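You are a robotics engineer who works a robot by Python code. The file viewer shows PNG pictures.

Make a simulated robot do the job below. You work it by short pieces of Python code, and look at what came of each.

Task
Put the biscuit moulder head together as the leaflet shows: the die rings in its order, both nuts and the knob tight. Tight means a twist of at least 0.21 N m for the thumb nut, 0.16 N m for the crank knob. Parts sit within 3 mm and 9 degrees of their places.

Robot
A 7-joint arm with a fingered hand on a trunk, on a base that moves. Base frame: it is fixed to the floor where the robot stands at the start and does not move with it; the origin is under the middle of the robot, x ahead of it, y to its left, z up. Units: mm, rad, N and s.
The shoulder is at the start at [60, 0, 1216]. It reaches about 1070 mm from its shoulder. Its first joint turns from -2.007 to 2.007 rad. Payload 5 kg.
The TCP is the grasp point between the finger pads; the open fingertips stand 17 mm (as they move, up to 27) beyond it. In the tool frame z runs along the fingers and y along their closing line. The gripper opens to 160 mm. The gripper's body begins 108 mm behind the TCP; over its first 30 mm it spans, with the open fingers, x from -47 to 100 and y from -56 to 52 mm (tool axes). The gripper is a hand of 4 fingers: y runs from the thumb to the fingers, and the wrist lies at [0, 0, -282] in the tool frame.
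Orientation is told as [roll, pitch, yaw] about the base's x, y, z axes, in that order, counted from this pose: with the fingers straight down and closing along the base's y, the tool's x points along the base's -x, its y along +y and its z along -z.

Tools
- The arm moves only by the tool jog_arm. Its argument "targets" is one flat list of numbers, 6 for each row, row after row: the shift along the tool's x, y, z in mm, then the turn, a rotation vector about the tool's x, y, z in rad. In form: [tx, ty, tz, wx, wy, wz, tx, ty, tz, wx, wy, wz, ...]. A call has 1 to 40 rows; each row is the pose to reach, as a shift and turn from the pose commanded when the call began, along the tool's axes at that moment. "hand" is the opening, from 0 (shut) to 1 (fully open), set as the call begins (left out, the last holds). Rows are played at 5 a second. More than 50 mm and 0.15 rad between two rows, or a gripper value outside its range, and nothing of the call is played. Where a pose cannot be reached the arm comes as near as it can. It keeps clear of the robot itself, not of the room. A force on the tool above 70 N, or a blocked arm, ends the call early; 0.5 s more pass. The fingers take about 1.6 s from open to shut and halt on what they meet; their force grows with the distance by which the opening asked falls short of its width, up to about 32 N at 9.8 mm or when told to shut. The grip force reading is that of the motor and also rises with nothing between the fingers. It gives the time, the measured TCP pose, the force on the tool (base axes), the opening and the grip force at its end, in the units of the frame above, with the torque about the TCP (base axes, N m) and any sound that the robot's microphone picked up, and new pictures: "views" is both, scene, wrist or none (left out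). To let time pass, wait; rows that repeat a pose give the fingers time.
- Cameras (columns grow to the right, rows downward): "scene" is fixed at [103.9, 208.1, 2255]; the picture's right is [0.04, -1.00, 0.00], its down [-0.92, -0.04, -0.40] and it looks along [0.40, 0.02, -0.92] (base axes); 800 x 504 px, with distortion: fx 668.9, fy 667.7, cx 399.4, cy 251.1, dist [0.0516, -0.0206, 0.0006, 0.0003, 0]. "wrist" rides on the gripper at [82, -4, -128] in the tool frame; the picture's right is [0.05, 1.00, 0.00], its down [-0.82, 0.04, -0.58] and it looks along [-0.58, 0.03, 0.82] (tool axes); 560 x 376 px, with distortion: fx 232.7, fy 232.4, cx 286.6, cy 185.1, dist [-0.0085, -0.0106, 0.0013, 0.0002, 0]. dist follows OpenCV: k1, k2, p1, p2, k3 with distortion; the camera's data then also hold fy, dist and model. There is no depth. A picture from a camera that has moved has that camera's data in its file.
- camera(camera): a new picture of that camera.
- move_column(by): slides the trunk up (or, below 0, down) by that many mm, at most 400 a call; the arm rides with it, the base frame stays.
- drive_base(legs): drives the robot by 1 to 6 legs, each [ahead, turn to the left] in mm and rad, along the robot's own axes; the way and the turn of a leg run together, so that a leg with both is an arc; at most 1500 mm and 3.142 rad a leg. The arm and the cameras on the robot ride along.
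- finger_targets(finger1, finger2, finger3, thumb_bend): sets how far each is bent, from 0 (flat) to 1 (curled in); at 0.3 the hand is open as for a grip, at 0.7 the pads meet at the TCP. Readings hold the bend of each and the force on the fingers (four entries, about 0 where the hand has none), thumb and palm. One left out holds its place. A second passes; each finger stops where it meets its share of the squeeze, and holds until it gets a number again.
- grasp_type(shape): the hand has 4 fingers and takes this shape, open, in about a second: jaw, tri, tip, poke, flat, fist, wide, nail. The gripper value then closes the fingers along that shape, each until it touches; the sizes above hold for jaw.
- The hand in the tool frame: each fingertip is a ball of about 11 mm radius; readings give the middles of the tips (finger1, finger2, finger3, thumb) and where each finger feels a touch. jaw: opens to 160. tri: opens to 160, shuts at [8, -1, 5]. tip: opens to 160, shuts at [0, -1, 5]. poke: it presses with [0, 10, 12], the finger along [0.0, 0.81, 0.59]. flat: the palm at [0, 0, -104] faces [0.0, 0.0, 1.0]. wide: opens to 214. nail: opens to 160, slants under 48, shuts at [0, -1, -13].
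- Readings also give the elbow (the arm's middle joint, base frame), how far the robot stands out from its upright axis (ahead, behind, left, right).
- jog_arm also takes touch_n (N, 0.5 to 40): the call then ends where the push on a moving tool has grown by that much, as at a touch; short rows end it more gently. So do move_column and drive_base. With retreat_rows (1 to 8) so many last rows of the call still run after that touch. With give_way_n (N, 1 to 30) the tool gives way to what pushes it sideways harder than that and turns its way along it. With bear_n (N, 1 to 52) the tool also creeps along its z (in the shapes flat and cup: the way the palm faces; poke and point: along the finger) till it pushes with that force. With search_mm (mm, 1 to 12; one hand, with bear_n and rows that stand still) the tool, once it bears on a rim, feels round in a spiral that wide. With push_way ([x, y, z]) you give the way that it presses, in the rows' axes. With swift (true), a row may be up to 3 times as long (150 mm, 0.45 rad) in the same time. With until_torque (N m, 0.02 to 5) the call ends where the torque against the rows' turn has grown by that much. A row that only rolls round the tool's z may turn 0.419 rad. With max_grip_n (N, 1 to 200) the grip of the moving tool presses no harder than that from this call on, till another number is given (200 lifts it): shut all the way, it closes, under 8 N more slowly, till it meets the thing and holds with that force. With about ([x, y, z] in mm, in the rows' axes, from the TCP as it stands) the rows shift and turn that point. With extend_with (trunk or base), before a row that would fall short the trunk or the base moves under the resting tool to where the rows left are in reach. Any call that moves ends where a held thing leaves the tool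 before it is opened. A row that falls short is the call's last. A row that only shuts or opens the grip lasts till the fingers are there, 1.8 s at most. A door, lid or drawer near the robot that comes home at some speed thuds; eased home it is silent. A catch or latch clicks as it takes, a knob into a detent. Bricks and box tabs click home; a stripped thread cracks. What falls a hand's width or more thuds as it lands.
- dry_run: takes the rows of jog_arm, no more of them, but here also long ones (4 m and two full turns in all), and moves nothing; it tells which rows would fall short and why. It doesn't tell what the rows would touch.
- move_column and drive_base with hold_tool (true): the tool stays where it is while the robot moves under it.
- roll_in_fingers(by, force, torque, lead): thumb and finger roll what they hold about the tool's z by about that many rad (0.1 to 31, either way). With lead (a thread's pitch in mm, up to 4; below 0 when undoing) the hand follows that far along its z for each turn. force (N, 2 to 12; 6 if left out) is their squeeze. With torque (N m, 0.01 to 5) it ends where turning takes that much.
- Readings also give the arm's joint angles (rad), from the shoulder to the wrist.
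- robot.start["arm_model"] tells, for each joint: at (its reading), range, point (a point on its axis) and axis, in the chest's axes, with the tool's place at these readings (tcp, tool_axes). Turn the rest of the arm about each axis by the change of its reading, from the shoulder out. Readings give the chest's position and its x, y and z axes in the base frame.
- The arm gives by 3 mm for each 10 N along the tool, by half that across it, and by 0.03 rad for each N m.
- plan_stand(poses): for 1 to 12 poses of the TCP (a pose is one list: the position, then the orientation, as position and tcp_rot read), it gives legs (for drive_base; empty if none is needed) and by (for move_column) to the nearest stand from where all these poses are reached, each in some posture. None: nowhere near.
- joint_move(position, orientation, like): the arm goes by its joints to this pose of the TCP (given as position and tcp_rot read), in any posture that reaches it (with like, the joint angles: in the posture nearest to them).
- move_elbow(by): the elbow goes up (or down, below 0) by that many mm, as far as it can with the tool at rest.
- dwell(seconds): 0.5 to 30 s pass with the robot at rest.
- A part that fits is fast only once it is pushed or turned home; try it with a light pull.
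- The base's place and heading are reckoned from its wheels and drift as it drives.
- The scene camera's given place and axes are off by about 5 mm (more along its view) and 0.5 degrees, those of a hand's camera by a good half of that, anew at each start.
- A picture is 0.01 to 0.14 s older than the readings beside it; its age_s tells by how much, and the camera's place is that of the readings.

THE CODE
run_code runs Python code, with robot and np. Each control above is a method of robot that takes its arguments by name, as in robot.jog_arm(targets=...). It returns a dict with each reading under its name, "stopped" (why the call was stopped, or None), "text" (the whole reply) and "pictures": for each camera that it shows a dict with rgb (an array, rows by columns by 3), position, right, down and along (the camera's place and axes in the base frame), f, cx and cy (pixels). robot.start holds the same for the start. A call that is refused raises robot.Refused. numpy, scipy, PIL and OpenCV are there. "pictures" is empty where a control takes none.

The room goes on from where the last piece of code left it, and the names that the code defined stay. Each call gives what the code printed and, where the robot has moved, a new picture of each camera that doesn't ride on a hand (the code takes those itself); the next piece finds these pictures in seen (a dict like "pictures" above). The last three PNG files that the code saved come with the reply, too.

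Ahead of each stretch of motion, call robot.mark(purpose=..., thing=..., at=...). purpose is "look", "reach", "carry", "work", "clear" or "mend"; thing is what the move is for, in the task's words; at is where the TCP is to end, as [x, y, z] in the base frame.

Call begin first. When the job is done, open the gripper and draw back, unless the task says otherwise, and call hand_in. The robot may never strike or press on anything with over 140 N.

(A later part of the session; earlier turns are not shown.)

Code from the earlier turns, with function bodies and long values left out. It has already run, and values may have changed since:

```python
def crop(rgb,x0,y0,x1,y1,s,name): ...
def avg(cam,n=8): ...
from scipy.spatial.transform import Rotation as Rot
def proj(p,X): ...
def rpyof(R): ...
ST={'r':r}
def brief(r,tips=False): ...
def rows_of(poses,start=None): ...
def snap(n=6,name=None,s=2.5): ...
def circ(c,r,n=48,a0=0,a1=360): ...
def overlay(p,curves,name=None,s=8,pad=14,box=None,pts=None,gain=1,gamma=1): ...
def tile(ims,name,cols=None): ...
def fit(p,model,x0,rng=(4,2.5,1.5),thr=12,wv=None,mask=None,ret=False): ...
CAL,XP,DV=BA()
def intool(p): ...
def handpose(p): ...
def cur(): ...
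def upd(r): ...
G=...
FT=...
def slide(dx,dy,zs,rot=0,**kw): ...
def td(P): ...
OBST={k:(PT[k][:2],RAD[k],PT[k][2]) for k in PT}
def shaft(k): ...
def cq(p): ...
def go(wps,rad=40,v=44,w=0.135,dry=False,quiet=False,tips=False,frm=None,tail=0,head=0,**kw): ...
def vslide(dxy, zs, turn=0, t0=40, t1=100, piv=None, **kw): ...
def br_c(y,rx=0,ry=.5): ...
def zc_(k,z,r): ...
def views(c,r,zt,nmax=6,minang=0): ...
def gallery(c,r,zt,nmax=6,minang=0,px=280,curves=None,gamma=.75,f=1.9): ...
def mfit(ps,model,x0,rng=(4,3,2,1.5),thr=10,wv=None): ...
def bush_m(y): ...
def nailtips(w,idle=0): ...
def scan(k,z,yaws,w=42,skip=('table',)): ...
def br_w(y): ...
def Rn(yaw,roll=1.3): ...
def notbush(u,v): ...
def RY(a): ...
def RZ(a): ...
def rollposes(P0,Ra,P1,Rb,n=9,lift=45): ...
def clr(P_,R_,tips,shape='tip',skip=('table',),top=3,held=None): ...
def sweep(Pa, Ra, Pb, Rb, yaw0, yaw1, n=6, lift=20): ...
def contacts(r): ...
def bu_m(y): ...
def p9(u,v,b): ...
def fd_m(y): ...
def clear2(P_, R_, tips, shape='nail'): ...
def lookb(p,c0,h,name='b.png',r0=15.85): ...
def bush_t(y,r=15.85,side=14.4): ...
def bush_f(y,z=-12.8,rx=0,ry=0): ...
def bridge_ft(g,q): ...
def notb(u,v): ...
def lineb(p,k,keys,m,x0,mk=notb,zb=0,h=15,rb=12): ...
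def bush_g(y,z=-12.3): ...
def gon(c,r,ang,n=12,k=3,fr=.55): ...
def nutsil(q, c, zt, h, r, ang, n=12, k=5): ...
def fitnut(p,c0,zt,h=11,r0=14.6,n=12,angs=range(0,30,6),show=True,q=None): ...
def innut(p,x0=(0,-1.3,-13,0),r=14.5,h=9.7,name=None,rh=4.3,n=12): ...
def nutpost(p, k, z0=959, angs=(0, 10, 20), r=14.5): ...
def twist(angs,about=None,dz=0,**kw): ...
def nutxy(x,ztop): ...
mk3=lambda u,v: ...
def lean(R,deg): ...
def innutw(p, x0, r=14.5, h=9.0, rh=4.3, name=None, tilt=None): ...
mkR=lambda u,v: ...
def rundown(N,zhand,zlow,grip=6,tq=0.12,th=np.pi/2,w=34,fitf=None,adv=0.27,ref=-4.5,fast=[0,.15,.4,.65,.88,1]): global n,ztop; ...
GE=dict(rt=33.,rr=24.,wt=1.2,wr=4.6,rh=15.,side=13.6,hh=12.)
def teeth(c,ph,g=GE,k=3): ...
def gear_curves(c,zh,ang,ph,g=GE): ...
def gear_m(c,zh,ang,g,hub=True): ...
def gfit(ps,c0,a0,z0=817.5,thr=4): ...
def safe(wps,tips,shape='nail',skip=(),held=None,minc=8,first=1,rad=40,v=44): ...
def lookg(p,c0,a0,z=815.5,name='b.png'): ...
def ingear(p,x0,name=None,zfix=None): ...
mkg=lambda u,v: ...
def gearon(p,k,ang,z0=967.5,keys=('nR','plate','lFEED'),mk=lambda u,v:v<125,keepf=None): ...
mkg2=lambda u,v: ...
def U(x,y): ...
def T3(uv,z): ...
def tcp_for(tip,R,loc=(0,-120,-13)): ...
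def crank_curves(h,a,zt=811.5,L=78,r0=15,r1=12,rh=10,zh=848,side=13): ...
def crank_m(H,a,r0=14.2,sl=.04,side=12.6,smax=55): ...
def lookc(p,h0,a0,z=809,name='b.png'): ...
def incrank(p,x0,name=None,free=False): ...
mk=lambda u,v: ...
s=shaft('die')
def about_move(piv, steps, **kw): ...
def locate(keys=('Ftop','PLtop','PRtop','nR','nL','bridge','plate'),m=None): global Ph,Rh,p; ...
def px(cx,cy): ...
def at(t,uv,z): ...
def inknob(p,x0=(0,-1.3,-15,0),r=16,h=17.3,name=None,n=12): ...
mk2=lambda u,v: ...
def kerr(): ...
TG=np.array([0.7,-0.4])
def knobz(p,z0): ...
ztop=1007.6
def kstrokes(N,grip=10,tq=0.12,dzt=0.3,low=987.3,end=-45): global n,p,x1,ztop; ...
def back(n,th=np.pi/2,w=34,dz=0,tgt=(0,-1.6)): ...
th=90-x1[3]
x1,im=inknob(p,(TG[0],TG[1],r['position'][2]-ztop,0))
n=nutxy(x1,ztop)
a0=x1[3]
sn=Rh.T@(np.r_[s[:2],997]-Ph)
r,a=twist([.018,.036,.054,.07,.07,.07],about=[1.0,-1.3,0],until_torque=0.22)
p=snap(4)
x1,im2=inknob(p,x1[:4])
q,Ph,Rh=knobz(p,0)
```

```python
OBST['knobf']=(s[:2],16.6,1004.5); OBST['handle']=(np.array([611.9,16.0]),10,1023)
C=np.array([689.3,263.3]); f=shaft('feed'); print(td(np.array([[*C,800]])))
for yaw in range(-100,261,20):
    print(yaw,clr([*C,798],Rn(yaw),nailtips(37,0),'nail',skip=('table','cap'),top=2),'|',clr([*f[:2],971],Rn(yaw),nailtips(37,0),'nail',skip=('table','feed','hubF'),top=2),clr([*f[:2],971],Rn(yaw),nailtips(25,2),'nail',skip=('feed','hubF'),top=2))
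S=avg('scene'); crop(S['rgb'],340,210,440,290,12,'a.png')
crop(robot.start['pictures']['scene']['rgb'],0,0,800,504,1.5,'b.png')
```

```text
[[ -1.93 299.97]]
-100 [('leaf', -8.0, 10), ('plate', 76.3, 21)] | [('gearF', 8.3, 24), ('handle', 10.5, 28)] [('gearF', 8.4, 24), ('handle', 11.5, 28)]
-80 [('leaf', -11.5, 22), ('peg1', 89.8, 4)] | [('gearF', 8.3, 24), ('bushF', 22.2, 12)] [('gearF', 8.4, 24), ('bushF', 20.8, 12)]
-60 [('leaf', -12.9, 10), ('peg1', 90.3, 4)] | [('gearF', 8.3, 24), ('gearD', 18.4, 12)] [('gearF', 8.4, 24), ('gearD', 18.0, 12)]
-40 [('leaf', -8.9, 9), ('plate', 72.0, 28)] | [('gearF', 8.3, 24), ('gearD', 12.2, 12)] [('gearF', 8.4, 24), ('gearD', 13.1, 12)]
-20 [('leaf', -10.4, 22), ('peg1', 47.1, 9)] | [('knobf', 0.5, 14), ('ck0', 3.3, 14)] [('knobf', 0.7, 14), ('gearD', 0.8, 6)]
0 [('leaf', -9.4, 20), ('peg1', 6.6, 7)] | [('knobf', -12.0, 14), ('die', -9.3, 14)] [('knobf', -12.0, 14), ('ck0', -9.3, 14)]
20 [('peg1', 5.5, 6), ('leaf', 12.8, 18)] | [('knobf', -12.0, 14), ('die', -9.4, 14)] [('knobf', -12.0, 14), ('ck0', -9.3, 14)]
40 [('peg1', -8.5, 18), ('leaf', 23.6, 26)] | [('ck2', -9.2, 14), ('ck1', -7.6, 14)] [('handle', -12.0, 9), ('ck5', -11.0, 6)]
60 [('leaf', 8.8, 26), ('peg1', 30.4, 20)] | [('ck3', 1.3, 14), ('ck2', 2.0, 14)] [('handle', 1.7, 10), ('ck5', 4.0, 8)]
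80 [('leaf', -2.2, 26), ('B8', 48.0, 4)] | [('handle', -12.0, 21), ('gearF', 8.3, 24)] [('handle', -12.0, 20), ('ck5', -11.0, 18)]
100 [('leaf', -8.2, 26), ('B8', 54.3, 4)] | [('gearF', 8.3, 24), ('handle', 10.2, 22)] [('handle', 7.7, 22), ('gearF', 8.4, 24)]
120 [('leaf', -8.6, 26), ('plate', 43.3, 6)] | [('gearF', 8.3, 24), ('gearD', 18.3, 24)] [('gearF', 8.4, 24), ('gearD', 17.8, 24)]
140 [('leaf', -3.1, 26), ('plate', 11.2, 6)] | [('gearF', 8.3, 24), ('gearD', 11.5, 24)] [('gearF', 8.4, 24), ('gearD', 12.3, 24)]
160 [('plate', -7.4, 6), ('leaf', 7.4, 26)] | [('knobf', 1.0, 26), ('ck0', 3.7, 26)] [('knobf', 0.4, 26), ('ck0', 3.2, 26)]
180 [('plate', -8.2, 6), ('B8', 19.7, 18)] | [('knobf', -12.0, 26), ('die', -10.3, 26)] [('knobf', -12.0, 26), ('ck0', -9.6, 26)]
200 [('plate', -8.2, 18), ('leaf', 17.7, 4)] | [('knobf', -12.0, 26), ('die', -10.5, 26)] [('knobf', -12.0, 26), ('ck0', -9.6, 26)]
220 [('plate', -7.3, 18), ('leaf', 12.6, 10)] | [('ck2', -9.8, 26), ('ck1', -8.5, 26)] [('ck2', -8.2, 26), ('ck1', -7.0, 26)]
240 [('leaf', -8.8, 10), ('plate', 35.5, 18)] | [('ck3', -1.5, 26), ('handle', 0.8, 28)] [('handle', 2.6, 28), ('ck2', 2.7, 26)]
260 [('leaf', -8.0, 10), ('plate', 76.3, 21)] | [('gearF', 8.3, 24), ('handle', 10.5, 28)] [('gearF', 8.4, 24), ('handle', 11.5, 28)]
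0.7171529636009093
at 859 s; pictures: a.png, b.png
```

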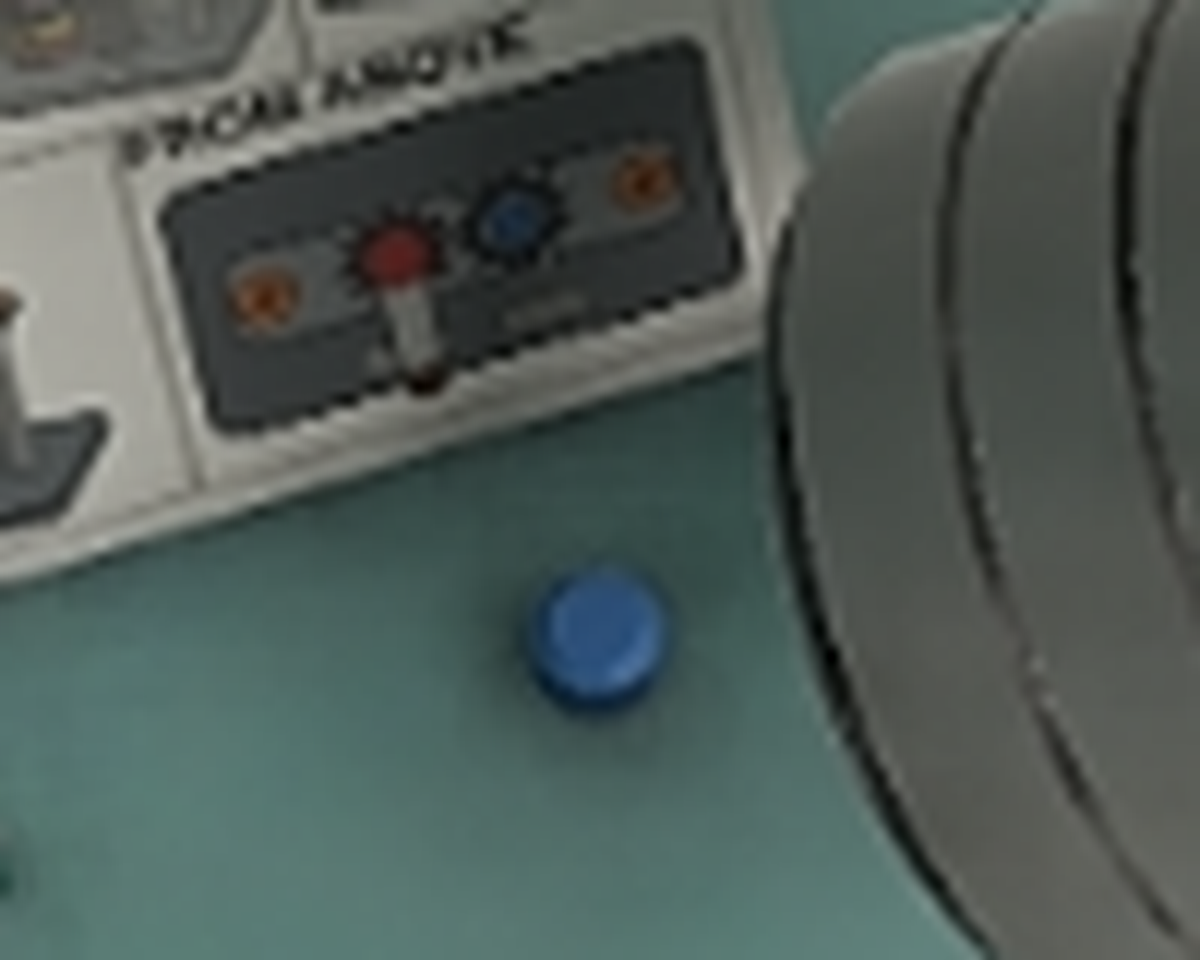

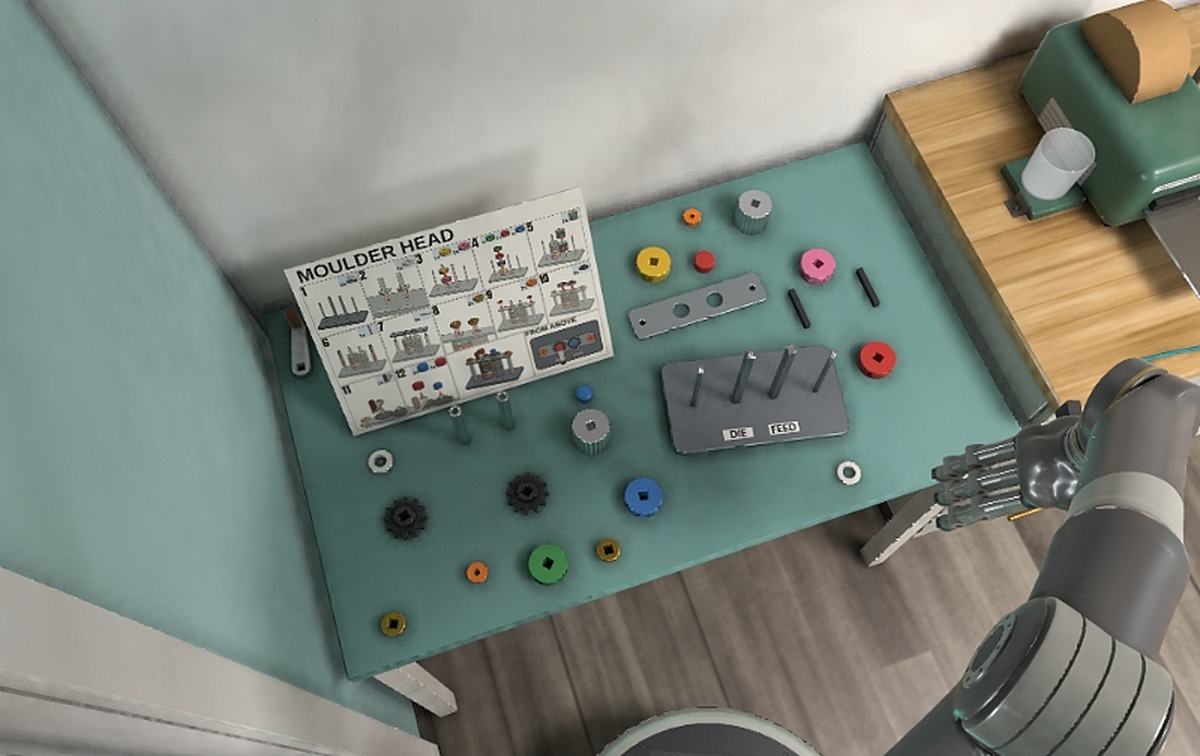

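```python
for yaw in (50,52,54,56): print(yaw,clr([*C,797],Rn(yaw),nailtips(36,0),'nail',skip=('table','cap'),top=2),clr([*C,797],Rn(yaw),nailtips(24,2),'nail',skip=('table','cap'),top=2))
for yaw in (108,112,116,120): print(yaw,clr([*f[:2],971],Rn(yaw),nailtips(36,0),'nail',skip=('table','feed','hubF','gearF','bushF'),top=2),clr([*f[:2],971],Rn(yaw),nailtips(24,2),'nail',skip=('feed','hubF','gearF','bushF'),top=2))
ST['cR']=ST['cR']
P,R=cur(); Rc=Rn(54,1.0)
wps=[(P+[0,0,46],R),([686,215,1030],Rn(50,1.0)),([*C,900],Rc),([*C,846],Rc)]
safe(wps,nailtips(41,0),skip=('table','knobf','die','ck0','ck1','ck2','feed'),rad=35)
safe(wps,nailtips(41,0),skip=('table',),rad=35,first=3,minc=6)
robot.mark(purpose="clear",thing="crank knob",at=[688,31,1030])
r=vslide((0,0),[0,0,-2,-10],hand=41/160); brief(r)
assert r['gripper_width']>37 and r['finger_force']<3
robot.mark(purpose="reach",thing="cap",at=[689,263,797])
r=go(wps,rad=35,tail=1,tips=True)
p=snap(8,'a.png',2.5)
```

```text
50 [('peg1', 9.7, 19), ('leaf', 15.5, 26)] [('peg1', 11.0, 20), ('leaf', 18.1, 26)]
52 [('peg1', 13.9, 19), ('leaf', 14.0, 26)] [('peg1', 13.4, 20), ('leaf', 16.8, 26)]
54 [('leaf', 12.6, 26), ('peg1', 18.2, 19)] [('leaf', 15.5, 26), ('peg1', 16.1, 20)]
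56 [('leaf', 11.2, 26), ('peg1', 22.2, 20)] [('leaf', 14.3, 26), ('peg1', 19.0, 20)]
108 [('handle', 22.4, 22), ('gearD', 23.0, 24)] [('handle', 20.8, 22), ('gearD', 21.5, 24)]
112 [('gearD', 21.4, 24), ('B3', 27.4, 24)] [('gearD', 20.3, 24), ('handle', 27.3, 22)]
116 [('gearD', 19.8, 24), ('B3', 27.3, 24)] [('gearD', 19.0, 24), ('B2', 27.5, 12)]
120 [('gearD', 18.3, 24), ('knobf', 26.8, 24)] [('gearD', 17.7, 24), ('knobf', 26.0, 24)]
11 [('cap', (33.6, 9, 12)), ('leaf', (36.3, 9, 26)), ('peg1', (39.0, 9, 18)), ('hubD', (47.0, 0, 24)), ('ck3', (49.3, 0, 12))]
11 [('cap', (33.6, 7, 12)), ('leaf', (36.3, 7, 26)), ('peg1', (39.0, 7, 18)), ('knobf', (55.0, 0, 26)), ('die', (64.8, 0, 26))]
t 860.5 P [688.6, 31.5, 996.3] rpy [ 0.5 -0.7 41.6] F [0.0, 0.2, 0.5] M [0.03, -0.01, 0.02] w 40.5 gf 0.1 q [-1.19  0.59 -1.18  2.26 -2.08 -0.94  0.55] chestz 1217.3 ["joints allow a turn about the tool's z of: [2.443, -4.014]"]
t 863.2 P [693.1, 263.3, 846.7] rpy [ 0.4 -0.7 53.9] F [0.1, 0.3, -1.1] M [-0.01, 0.01, 0.0] w 40.4 gf 0.1 q [-1.27  0.97 -0.77  1.94 -1.83 -0.83  0.66] chestz 1217.3 ["joints allow a turn about the tool's z of: [2.269, -4.189]"]
   tips [[30.3, 125.2, -14.8], [-0.6, 31.0, -12.7], [-29.8, 122.7, -12.6], [0.0, -33.8, -14.3]] ff [0.0, 0.0, 0.1, 0.1, 0.0, 0.1] bend [0.01, 0.64, 0.03, 0.5]
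at 863 s; pictures: scene, a.png
```

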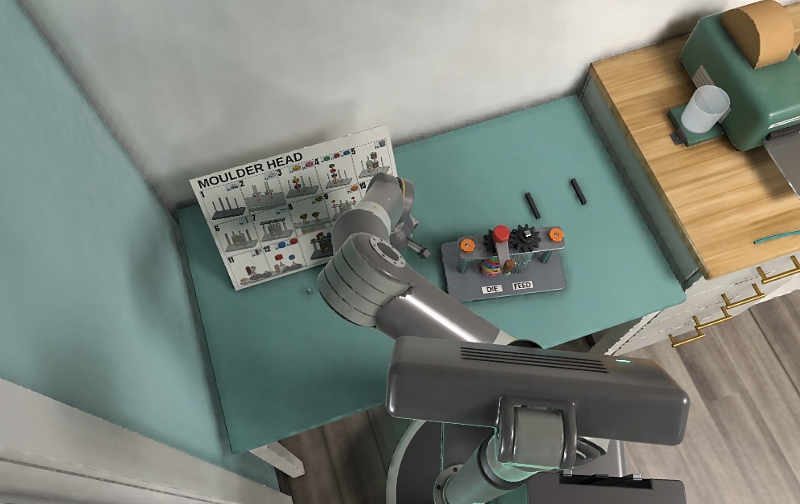

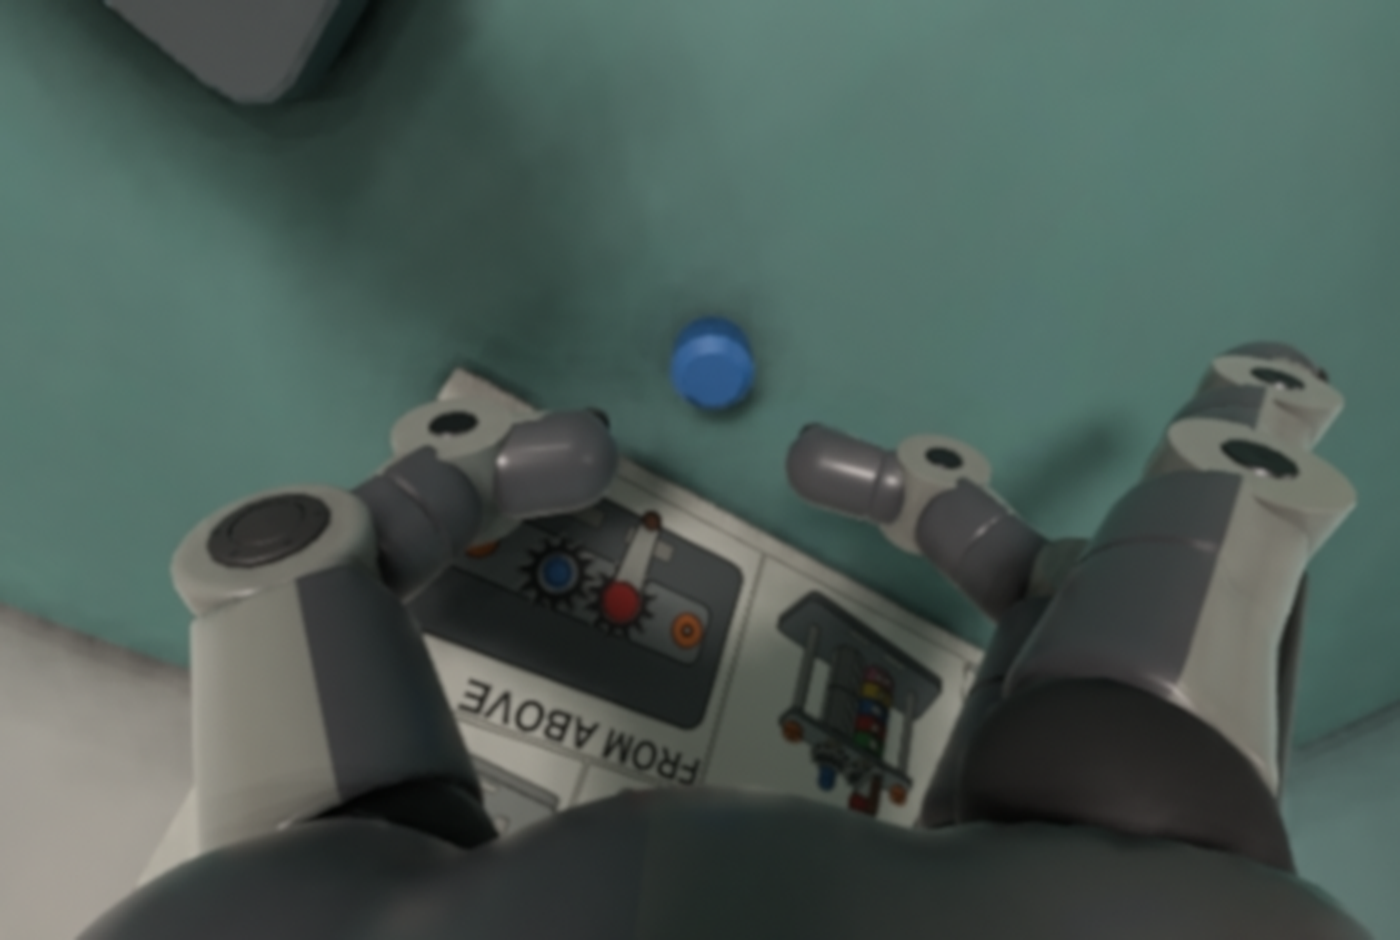

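```python
def cap_sil(cam,c,z0,r=12.6,h=13.5,rt=10.2,H=17,sg=1):
    # silhouette circles; sg=-1 for the tool frame (z down)
    a=np.degrees(np.arctan2(cam[1]-c[1],cam[0]-c[0]))
    A=circ([c[0],c[1],z0],r,12,a-65,a+65); B=circ([c[0],c[1],z0+sg*h],r,4,a+100,a+125); B2=circ([c[0],c[1],z0+sg*h],r,4,a-125,a-100); D=circ([c[0],c[1],z0+sg*H],rt,6,a+155,a+205)
    return np.vstack([A[0],B[0],B2[0],D[0]]),np.vstack([A[1],B[1],B2[1],D[1]])
q=cq(p); Ph,Rh=handpose(p)
xc,res,nn=fit(q,lambda y:cap_sil(q['position'],y[:2],798,y[2],H=y[3]),[*C,12.6,17],rng=(5,3,2,1.5),thr=4,wv=np.array([-.3,-.7,1.]))
print(xc,res,nn,'hand',np.round(Ph,1),np.round(np.degrees(rpyof(Rh)),1),'in tool',Rh.T@(np.r_[xc[:2],808]-Ph))
overlay(q,[cap_sil(q['position'],xc[:2],798,xc[2],H=xc[3])[0],circ([*xc[:2],798+xc[3]],10.2,24)[0]],'a.png',14,pad=12,gamma=.7)
crop(np.uint8(255*(p['f32']/255)**.6),300,225,390,335,10,'b.png')
```

```text
[687.93 262.02  12.81  17.05] 0.08469012683192323 26 hand [691.2 262.8 846.6] [ 0.4 -0.7 53.8] in tool [ 3.06  1.98 38.57]
at 863 s; pictures: a.png, b.png
```

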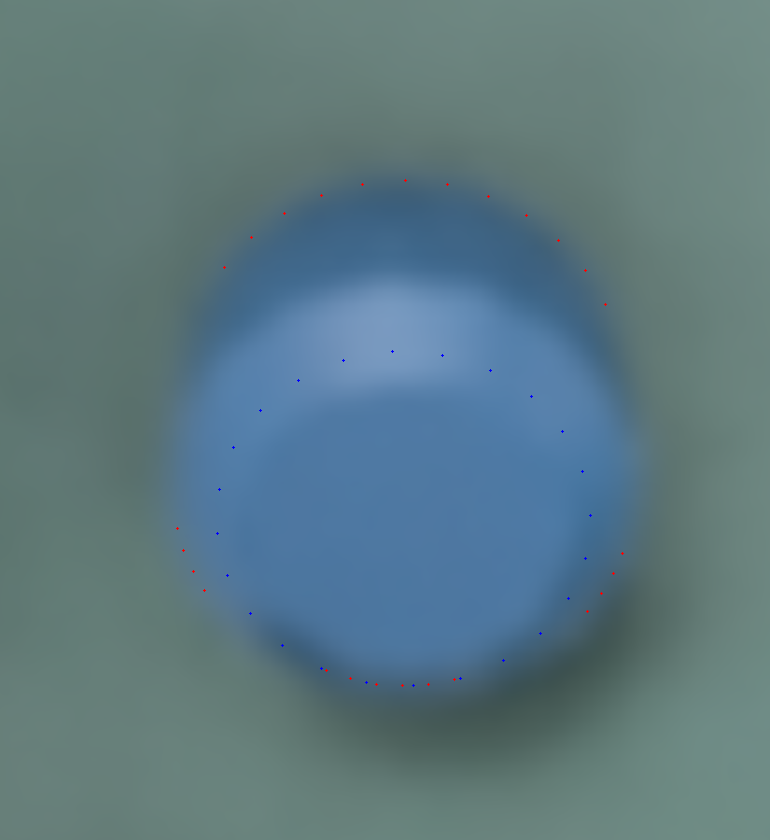

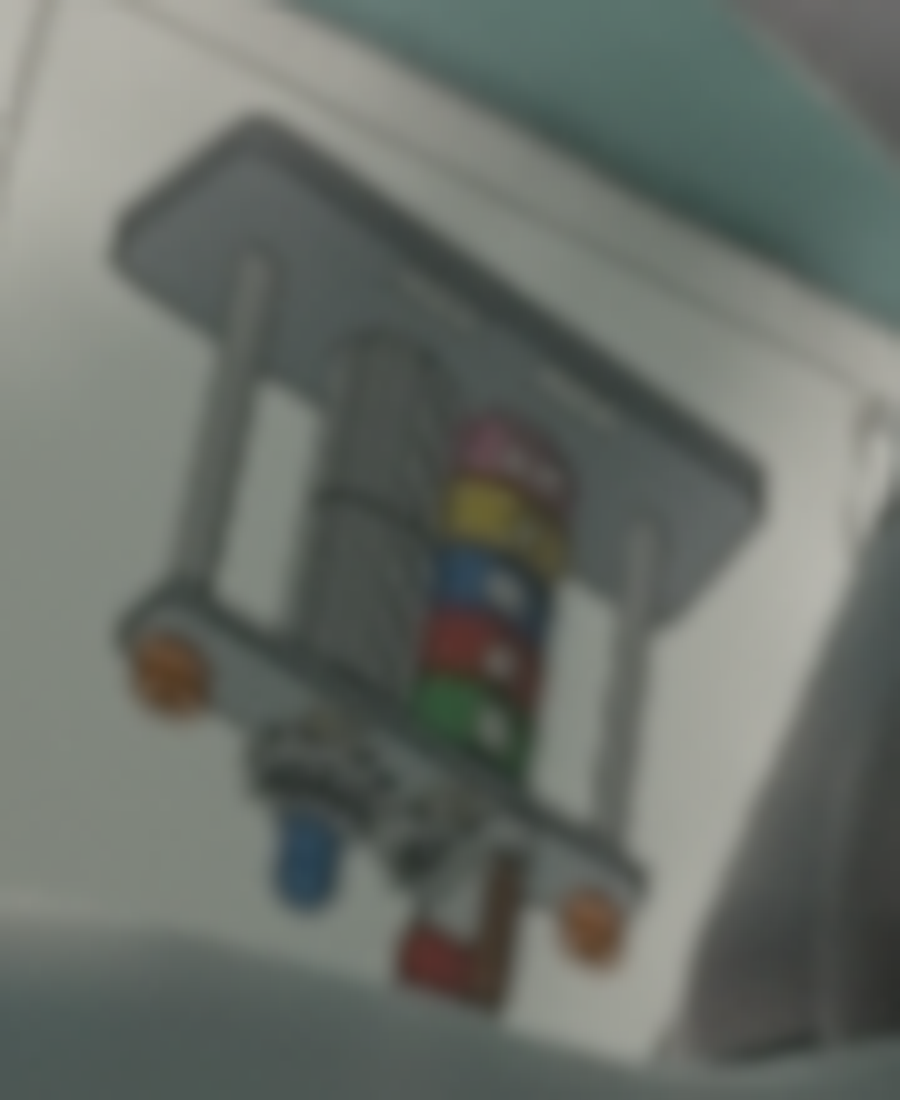

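```python
P,R=cur(); R2=R@Rot.from_euler('x',0,degrees=True).as_matrix(); R2=Rn(54,1.6)
poses=[(P+[-3.9*min(1,z/20),0.5*min(1,z/20),-z],R2) for z in (5,14,24,33,40,44,46.5,48.5,50,51.5,53)]
r=robot.jog_arm(targets=rows_of(poses),hand=37/160,touch_n=3); ST['cR']=R2; upd(r); brief(r,True); contacts(r)
p=snap(6,'b.png',2.5)
def incap(p,x0=(0.7,-1.2,0),r=12.8,H=17.05,name=None):
    t=intool(p); m=lambda y:cap_sil(t['position'],y[:2],y[2],r,H=y[3],sg=-1)
    x,res,k=fit(t,m,[*x0[:3],H],rng=(4,2.5,1.5,1.2),thr=4,wv=-np.array([-.3,-.7,1.])); print('cap in hand',np.round(x,2),round(res,2),k,'ray',np.round(proj(t,x[:3]),1))
    return x,overlay(t,[m(x)[0]],name,10,pad=14,gamma=.7)
x1,im=incap(p,(0.7,-1.2,r['position'][2]-798),name='a.png')
```

```text
t 866.3 P [689.5, 264.4, 798.8] rpy [ 0.7 -0.4 53.9] F [-0.6, -0.4, 1.3] M [-0.02, -0.03, 0.03] w 36.7 gf 0.0 q [-1.23  1.05 -0.7   1.9  -1.77 -0.78  0.6 ] chestz 1217.3 ['touch: [-, -, -, [-0.9, -31.5, -0.4]]', "joints allow a turn about the tool's z of: [2.443, -4.189]", "stopped in row 10: the force on the tool changed by as much as was asked; the commanded pose now lies on the row's line, as far along as the tool got"]
   tips [[30.3, 121.6, -11.8], [0.4, 29.4, -12.2], [-30.2, 123.1, -12.9], [-0.4, -30.4, -14.0]] ff [0.0, 0.0, 0.1, 0.0, 1.4, 0.0] bend [0.03, 0.65, 0.02, 0.51]
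  finger 3 offset [  1.11  -0.07 -13.61] down deg 85 at [715.47 246.55 798.83]
cap in hand [ 1.92 -1.31  0.54 16.55] 0.11 26 ray [278.8 173.7]
at 866 s; pictures: scene, b.png, a.png
```

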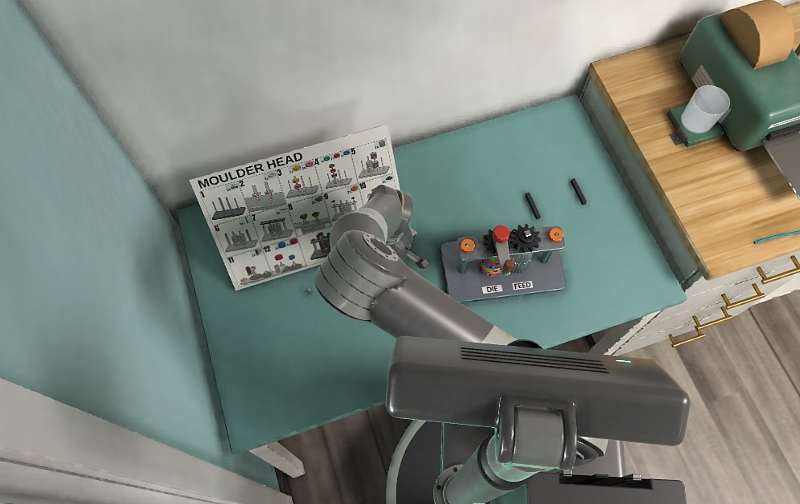

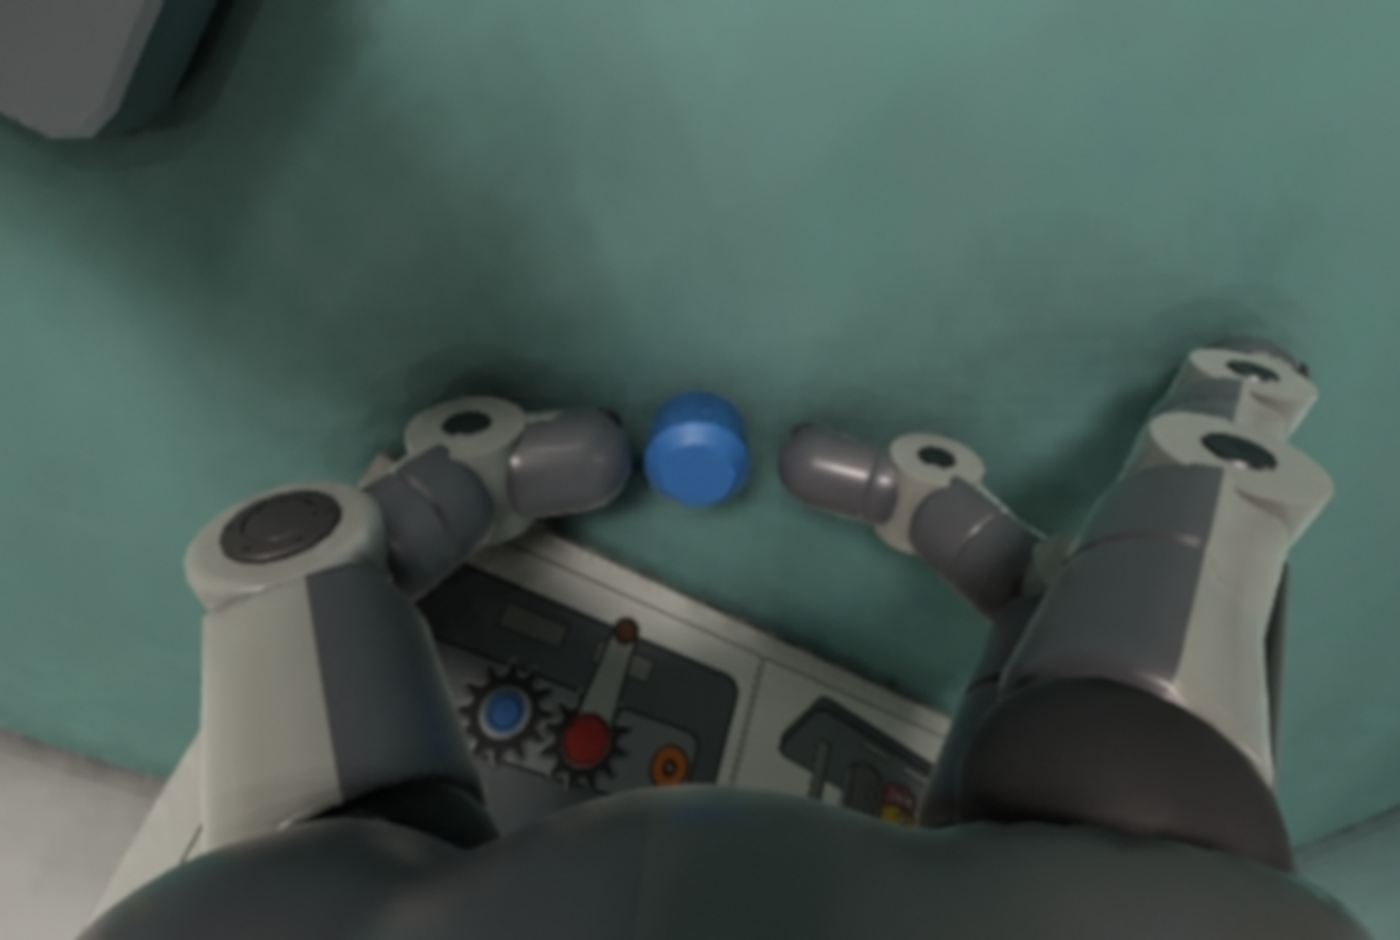

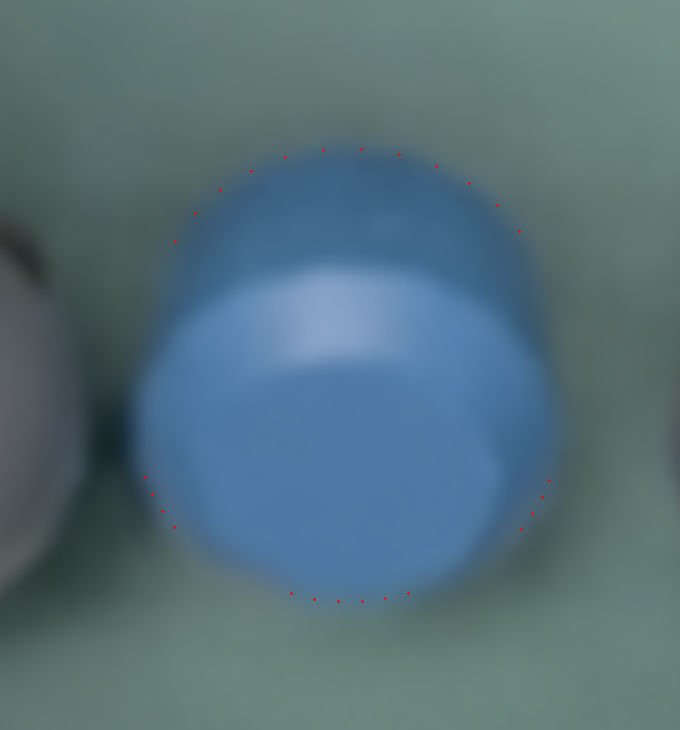

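```python
r=slide(1.1,0,[0.9]*5,hand=0,max_grip_n=16); brief(r,True); contacts(r)
p=snap(4); x1,im1=incap(p,(0.9,-1.2,0)); OBST.pop('cap')
robot.mark(purpose="carry",thing="cap",at=[700,-28,972])
if r['finger_force']>10 and r['gripper_width']>17:
    r=vslide((0,0),[-3,-8,-14,-17]); brief(r,True); contacts(r)
    p=snap(4); x1,im2=incap(p,x1[:3]); tile([im1,im2],'a.png',2)
```

```text
t 867.8 P [686.2, 263.8, 799.8] rpy [ 1.5 -0.5 54. ] F [-2.8, 2.1, 5.6] M [0.43, 0.49, 0.03] w 21.0 gf 15.9 q [-1.22  1.05 -0.69  1.91 -1.76 -0.78  0.59] chestz 1217.4 ['mean force: [-0.24, 0.21, 2.05]', 'touch: [[29.9, 116.1, 2.4], [0.2, 11.5, -13.6], [-30.6, 115.3, 2.6], [0.1, -15.0, -15.0]]', "joints allow a turn about the tool's z of: [2.443, -4.189]"]
   tips [[30.4, 116.4, -7.0], [-0.5, 18.7, -13.0], [-29.8, 115.4, -5.9], [-0.1, -23.9, -15.5]] ff [1.8, 12.4, 3.7, 0.0, 12.5, 0.1] bend [0.09, 0.72, 0.09, 0.54]
  finger 0 offset [ 0.38  0.43 -9.4 ] down deg 86 at [574.7  307.92 800.18]
  finger 1 offset [ 5.42 -4.81  0.41] down deg -3 at [677.01 270.1  813.69]
  finger 2 offset [ 0.41  0.77 -8.49] down deg 84 at [610.93 356.38 800.44]
  finger 3 offset [-7.32  5.08 -0.27] down deg 2 at [698.51 254.58 814.4 ]
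cap in hand [-0.19 -1.5  -0.3  16.88] 0.12 25 ray [278.3 177. ]
t 869.0 P [686.7, 264.2, 815.3] rpy [ 0.8 -0.6 54. ] F [-0.7, 0.1, 0.3] M [0.02, -0.02, 0.01] w 20.2 gf 16.2 q [-1.24  1.02 -0.72  1.92 -1.79 -0.79  0.62] chestz 1217.3 ['touch: [-, [0.2, 10.6, -12.3], -, [0.1, -13.5, -15.1]]', "joints allow a turn about the tool's z of: [2.269, -4.189]"]
   tips [[30.0, 100.6, 1.7], [0.3, 19.1, -11.6], [-29.7, 108.7, -0.8], [-0.1, -23.9, -15.5]] ff [0.0, 13.1, 0.1, 0.0, 13.2, 0.0] bend [0.21, 0.71, 0.15, 0.54]
  finger 1 offset [ 6.94 -4.93  0.58] down deg -4 at [678.08 270.07 827.74]
  finger 3 offset [-8.53  5.96 -0.26] down deg 1 at [697.64 255.93 830.21]
cap in hand [-0.54 -1.25  0.96 17.2 ] 0.11 24 ray [278.8 176.4]
at 869 s; pictures: scene, a.png
```

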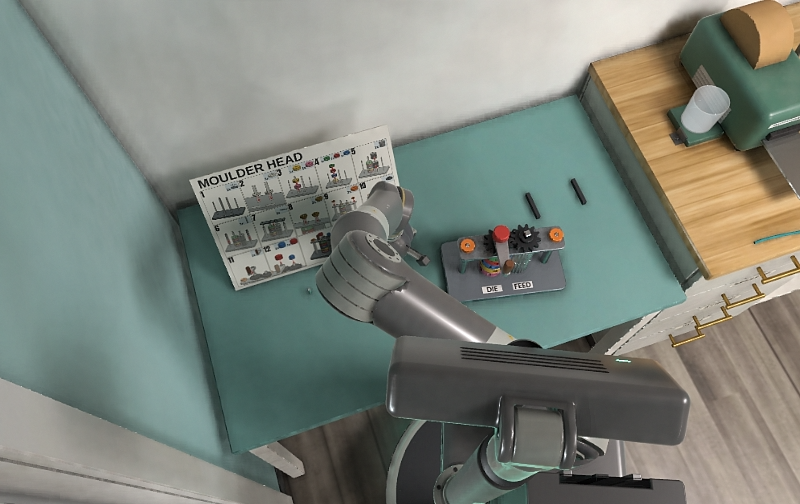

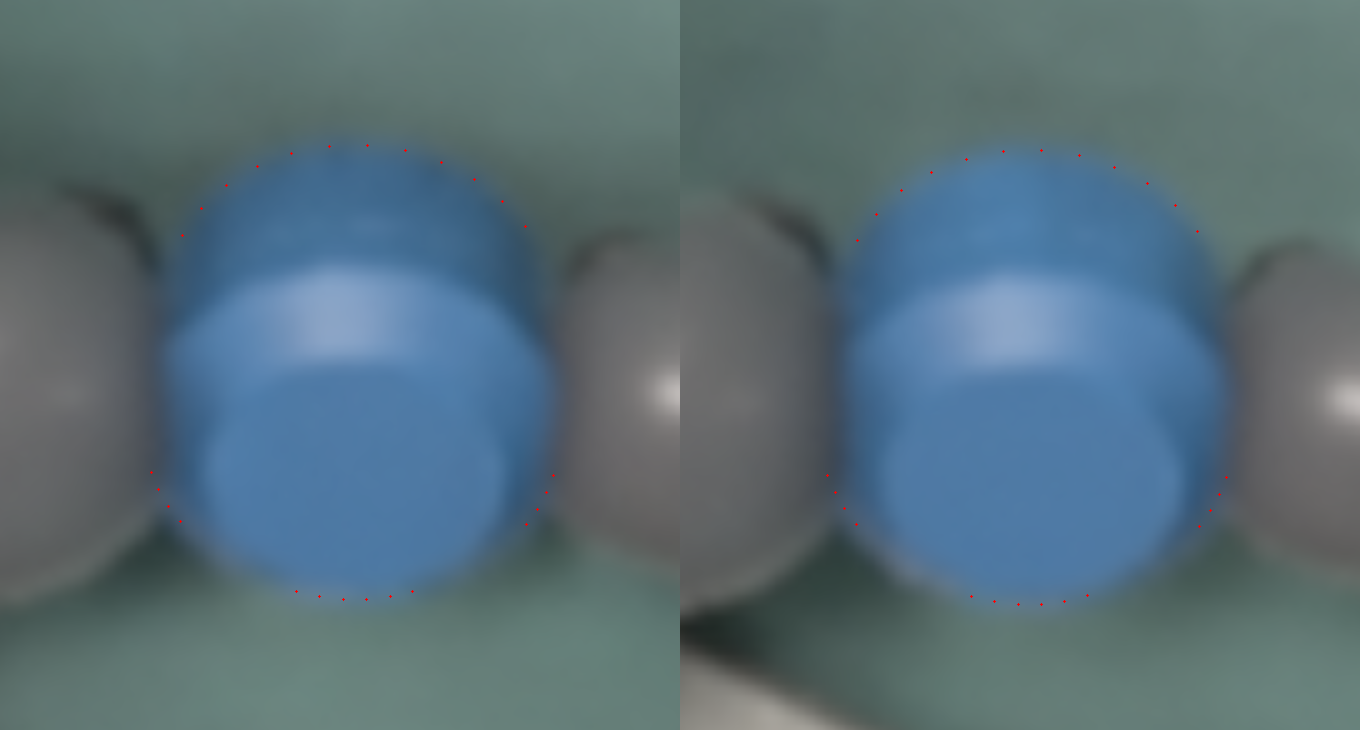

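```python
import time
for i in range(3):
    p=snap(6); x1,im=incap(p,x1[:3]); t=intool(p); print(np.round(proj(t,[x1[0],x1[1],x1[2]-x1[3]]),2)); time.sleep(0.6)
CT=np.array([x1[0],x1[1],x1[2]])
Rf=Rn(116,1.3); Pf=np.r_[f[:2],0]-Rf@np.array([CT[0],CT[1],0]); Pf[2]=1008
heldc=np.array([[0,-1.3,-7,15]])
wps=[([683,258,900],ST['cR']),([690,215,1062],Rn(66,1.3)),([Pf[0]+12,Pf[1]+40,1066],Rn(112,1.3)),([Pf[0],Pf[1],1050],Rf),(Pf,Rf)]
safe(wps,nailtips(21,2),held=heldc,v=32,skip=('table',),rad=30)
safe(wps,nailtips(21,0),held=heldc,v=32,skip=('table',),rad=30)
d=go(wps,v=32,rad=30,dry=True)
```

```text
cap in hand [-0.42 -1.27  0.69 17.04] 0.11 24 ray [278.7 176.5]
[277.94 191.95]
cap in hand [-0.93 -1.22  1.66 17.39] 0.1 25 ray [278.8 176.4]
[278.02 192.01]
cap in hand [-0.63 -1.24  1.11 17.2 ] 0.09 24 ray [278.8 176.4]
[277.99 191.97]
19 [('feed', (14.0, 17, 30)), ('peg1', (24.6, 0, 18)), ('handle', (26.1, 14, 18)), ('hubF', (27.0, 17, 30)), ('knobf', (28.1, 17, 30))]
19 [('feed', (14.0, 17, 30)), ('hubF', (27.0, 17, 30)), ('knobf', (28.1, 17, 30)), ('gearF', (36.0, 17, 30)), ('die', (37.4, 17, 30))]
19 rows every row is in reach
fingertips at the last pose, as now bent (base frame): [[620.0, -102.0, 1006.0], [680.0, -38.0, 1019.0], [587.0, -51.0, 1009.0], [719.0, -20.0, 1022.0]]
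at 869 s; pictures: scene
```

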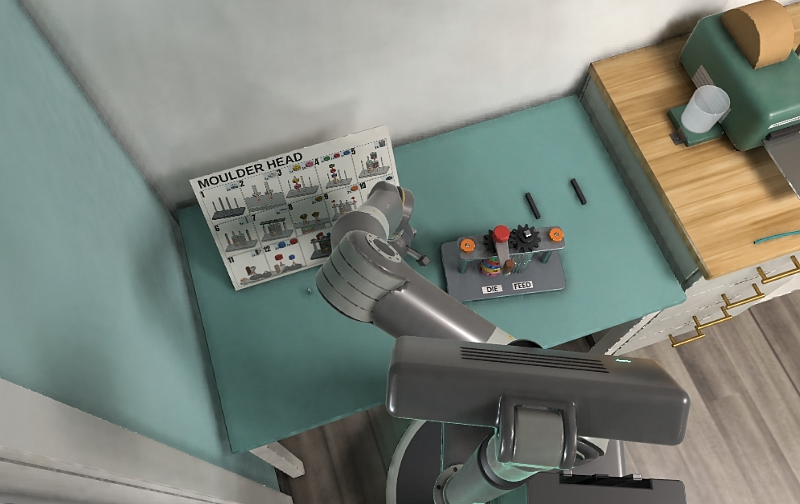

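```python
r=go(wps,v=32,rad=30,tail=1,tips=True,hand=0,max_grip_n=19); contacts(r)
p=snap(6,'b.png',2.5); x1,im=incap(p,x1[:3],name='a.png')
```

```text
t 873.2 P [697.0, -30.3, 1007.4] rpy [  0.4   0.3 115.9] F [0.3, 0.4, 0.7] M [-0.01, 0.0, 0.0] w 19.2 gf 19.0 q [-0.91  0.43 -0.99  2.24 -2.38 -0.85 -0.68] chestz 1217.3 ['touch: [-, [-0.4, 10.7, -12.1], -, [-0.2, -14.0, -15.2]]', "joints allow a turn about the tool's z of: [3.84, -2.618]"]
   tips [[30.0, 96.4, 4.7], [0.3, 19.1, -11.6], [-29.7, 108.7, -0.8], [-0.1, -23.9, -15.5]] ff [0.0, 15.6, 0.0, 0.0, 15.6, 0.1] bend [0.26, 0.71, 0.15, 0.54]
  finger 1 offset [7.25 4.3  0.44] down deg -3 at [ 687.25  -34.52 1019.57]
  finger 3 offset [-8.95 -4.24 -0.23] down deg 1 at [ 709.57  -23.89 1022.5 ]
cap in hand [-0.51 -1.33  1.09 17.39] 0.19 23 ray [278.6 176.3]
at 873 s; pictures: scene, b.png, a.png
```

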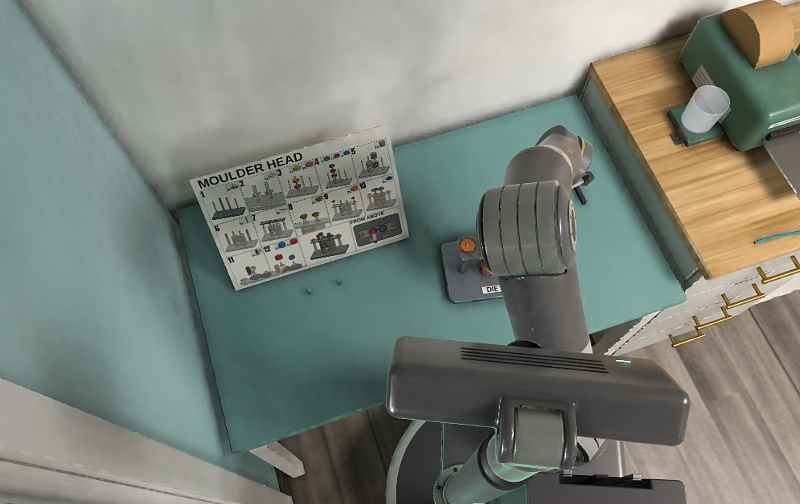

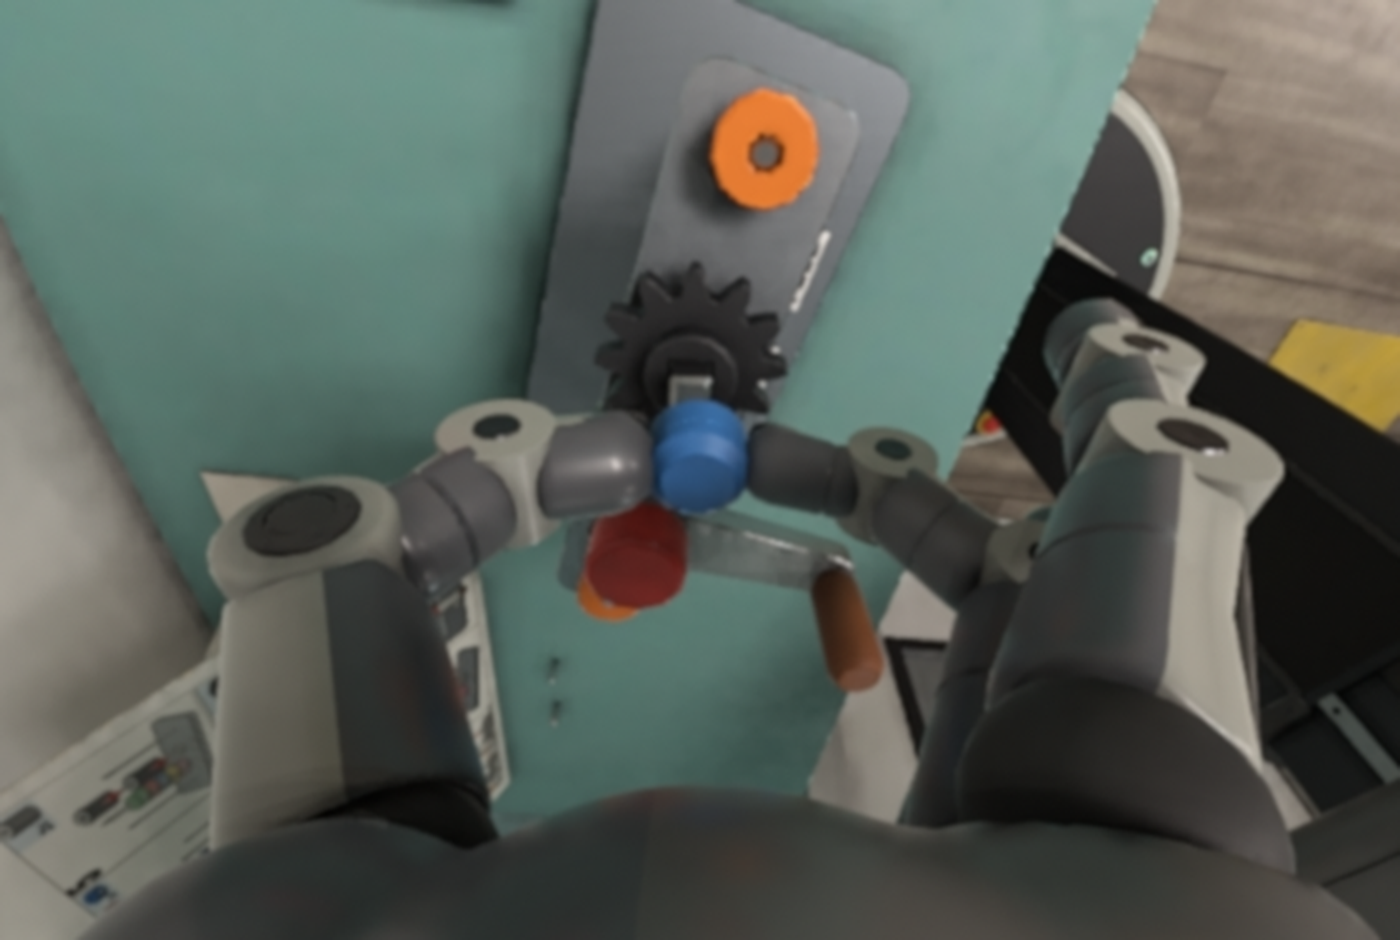

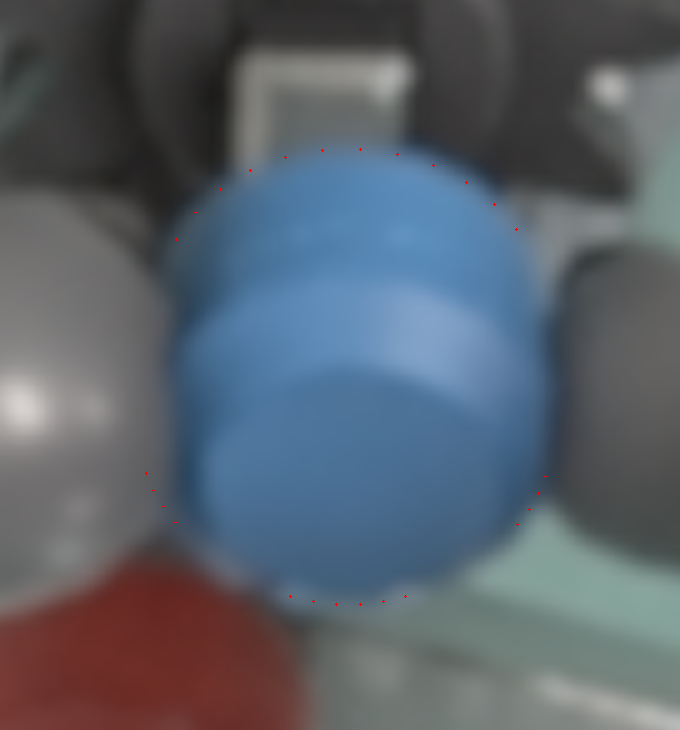

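```python
mk3=lambda u,v:(v<158)
locate(keys=('Ftop','PRtop','nR','bridge','plate'),m=mk3); q=cq(p); print(DV[id(p)])
for z in (969.5,981.3): print(z,np.round(Rh.T@(np.r_[f[:2],z]-Ph),2))
print(GE)
X0=gear_m(f[:2],969.5,25.1,GE)[0]; keep=proj(q,X0)[:,1]<158
xg,res,nn=fit(q,lambda y:[a[keep] for a in gear_m(y[:2],969.5,y[2],GE)],[*f[:2],25.1],rng=(3,2,1.5,1.2),thr=3); print('gear',xg,res,nn,f)
overlay(q,[FT[k](G,q)[0] for k in ['Ftop','PRtop','nR','bridge','plate']]+[gear_m(xg[:2],969.5,xg[2],GE)[0][keep]],'a.png',7,box=[200,0,380,200],gamma=.7)
```

```text
hand [ 696.6  -30.3 1007.5] [  0.38   0.39 115.98]
[ 0.2  -0.42  0.76 -4.51  0.62 -0.32]
969.5 [-0.87 -4.49 37.98]
981.3 [-0.79 -4.42 26.18]
{'rt': 32.6, 'rr': 23.6, 'wt': 1.2, 'wr': 5.2, 'rh': 14.9, 'side': 13.0, 'hh': 10.4}
gear [700.25 -27.85  25.36] 0.26202177332292054 71 [700.15 -27.9  981.28]
at 873 s; pictures: a.png
```

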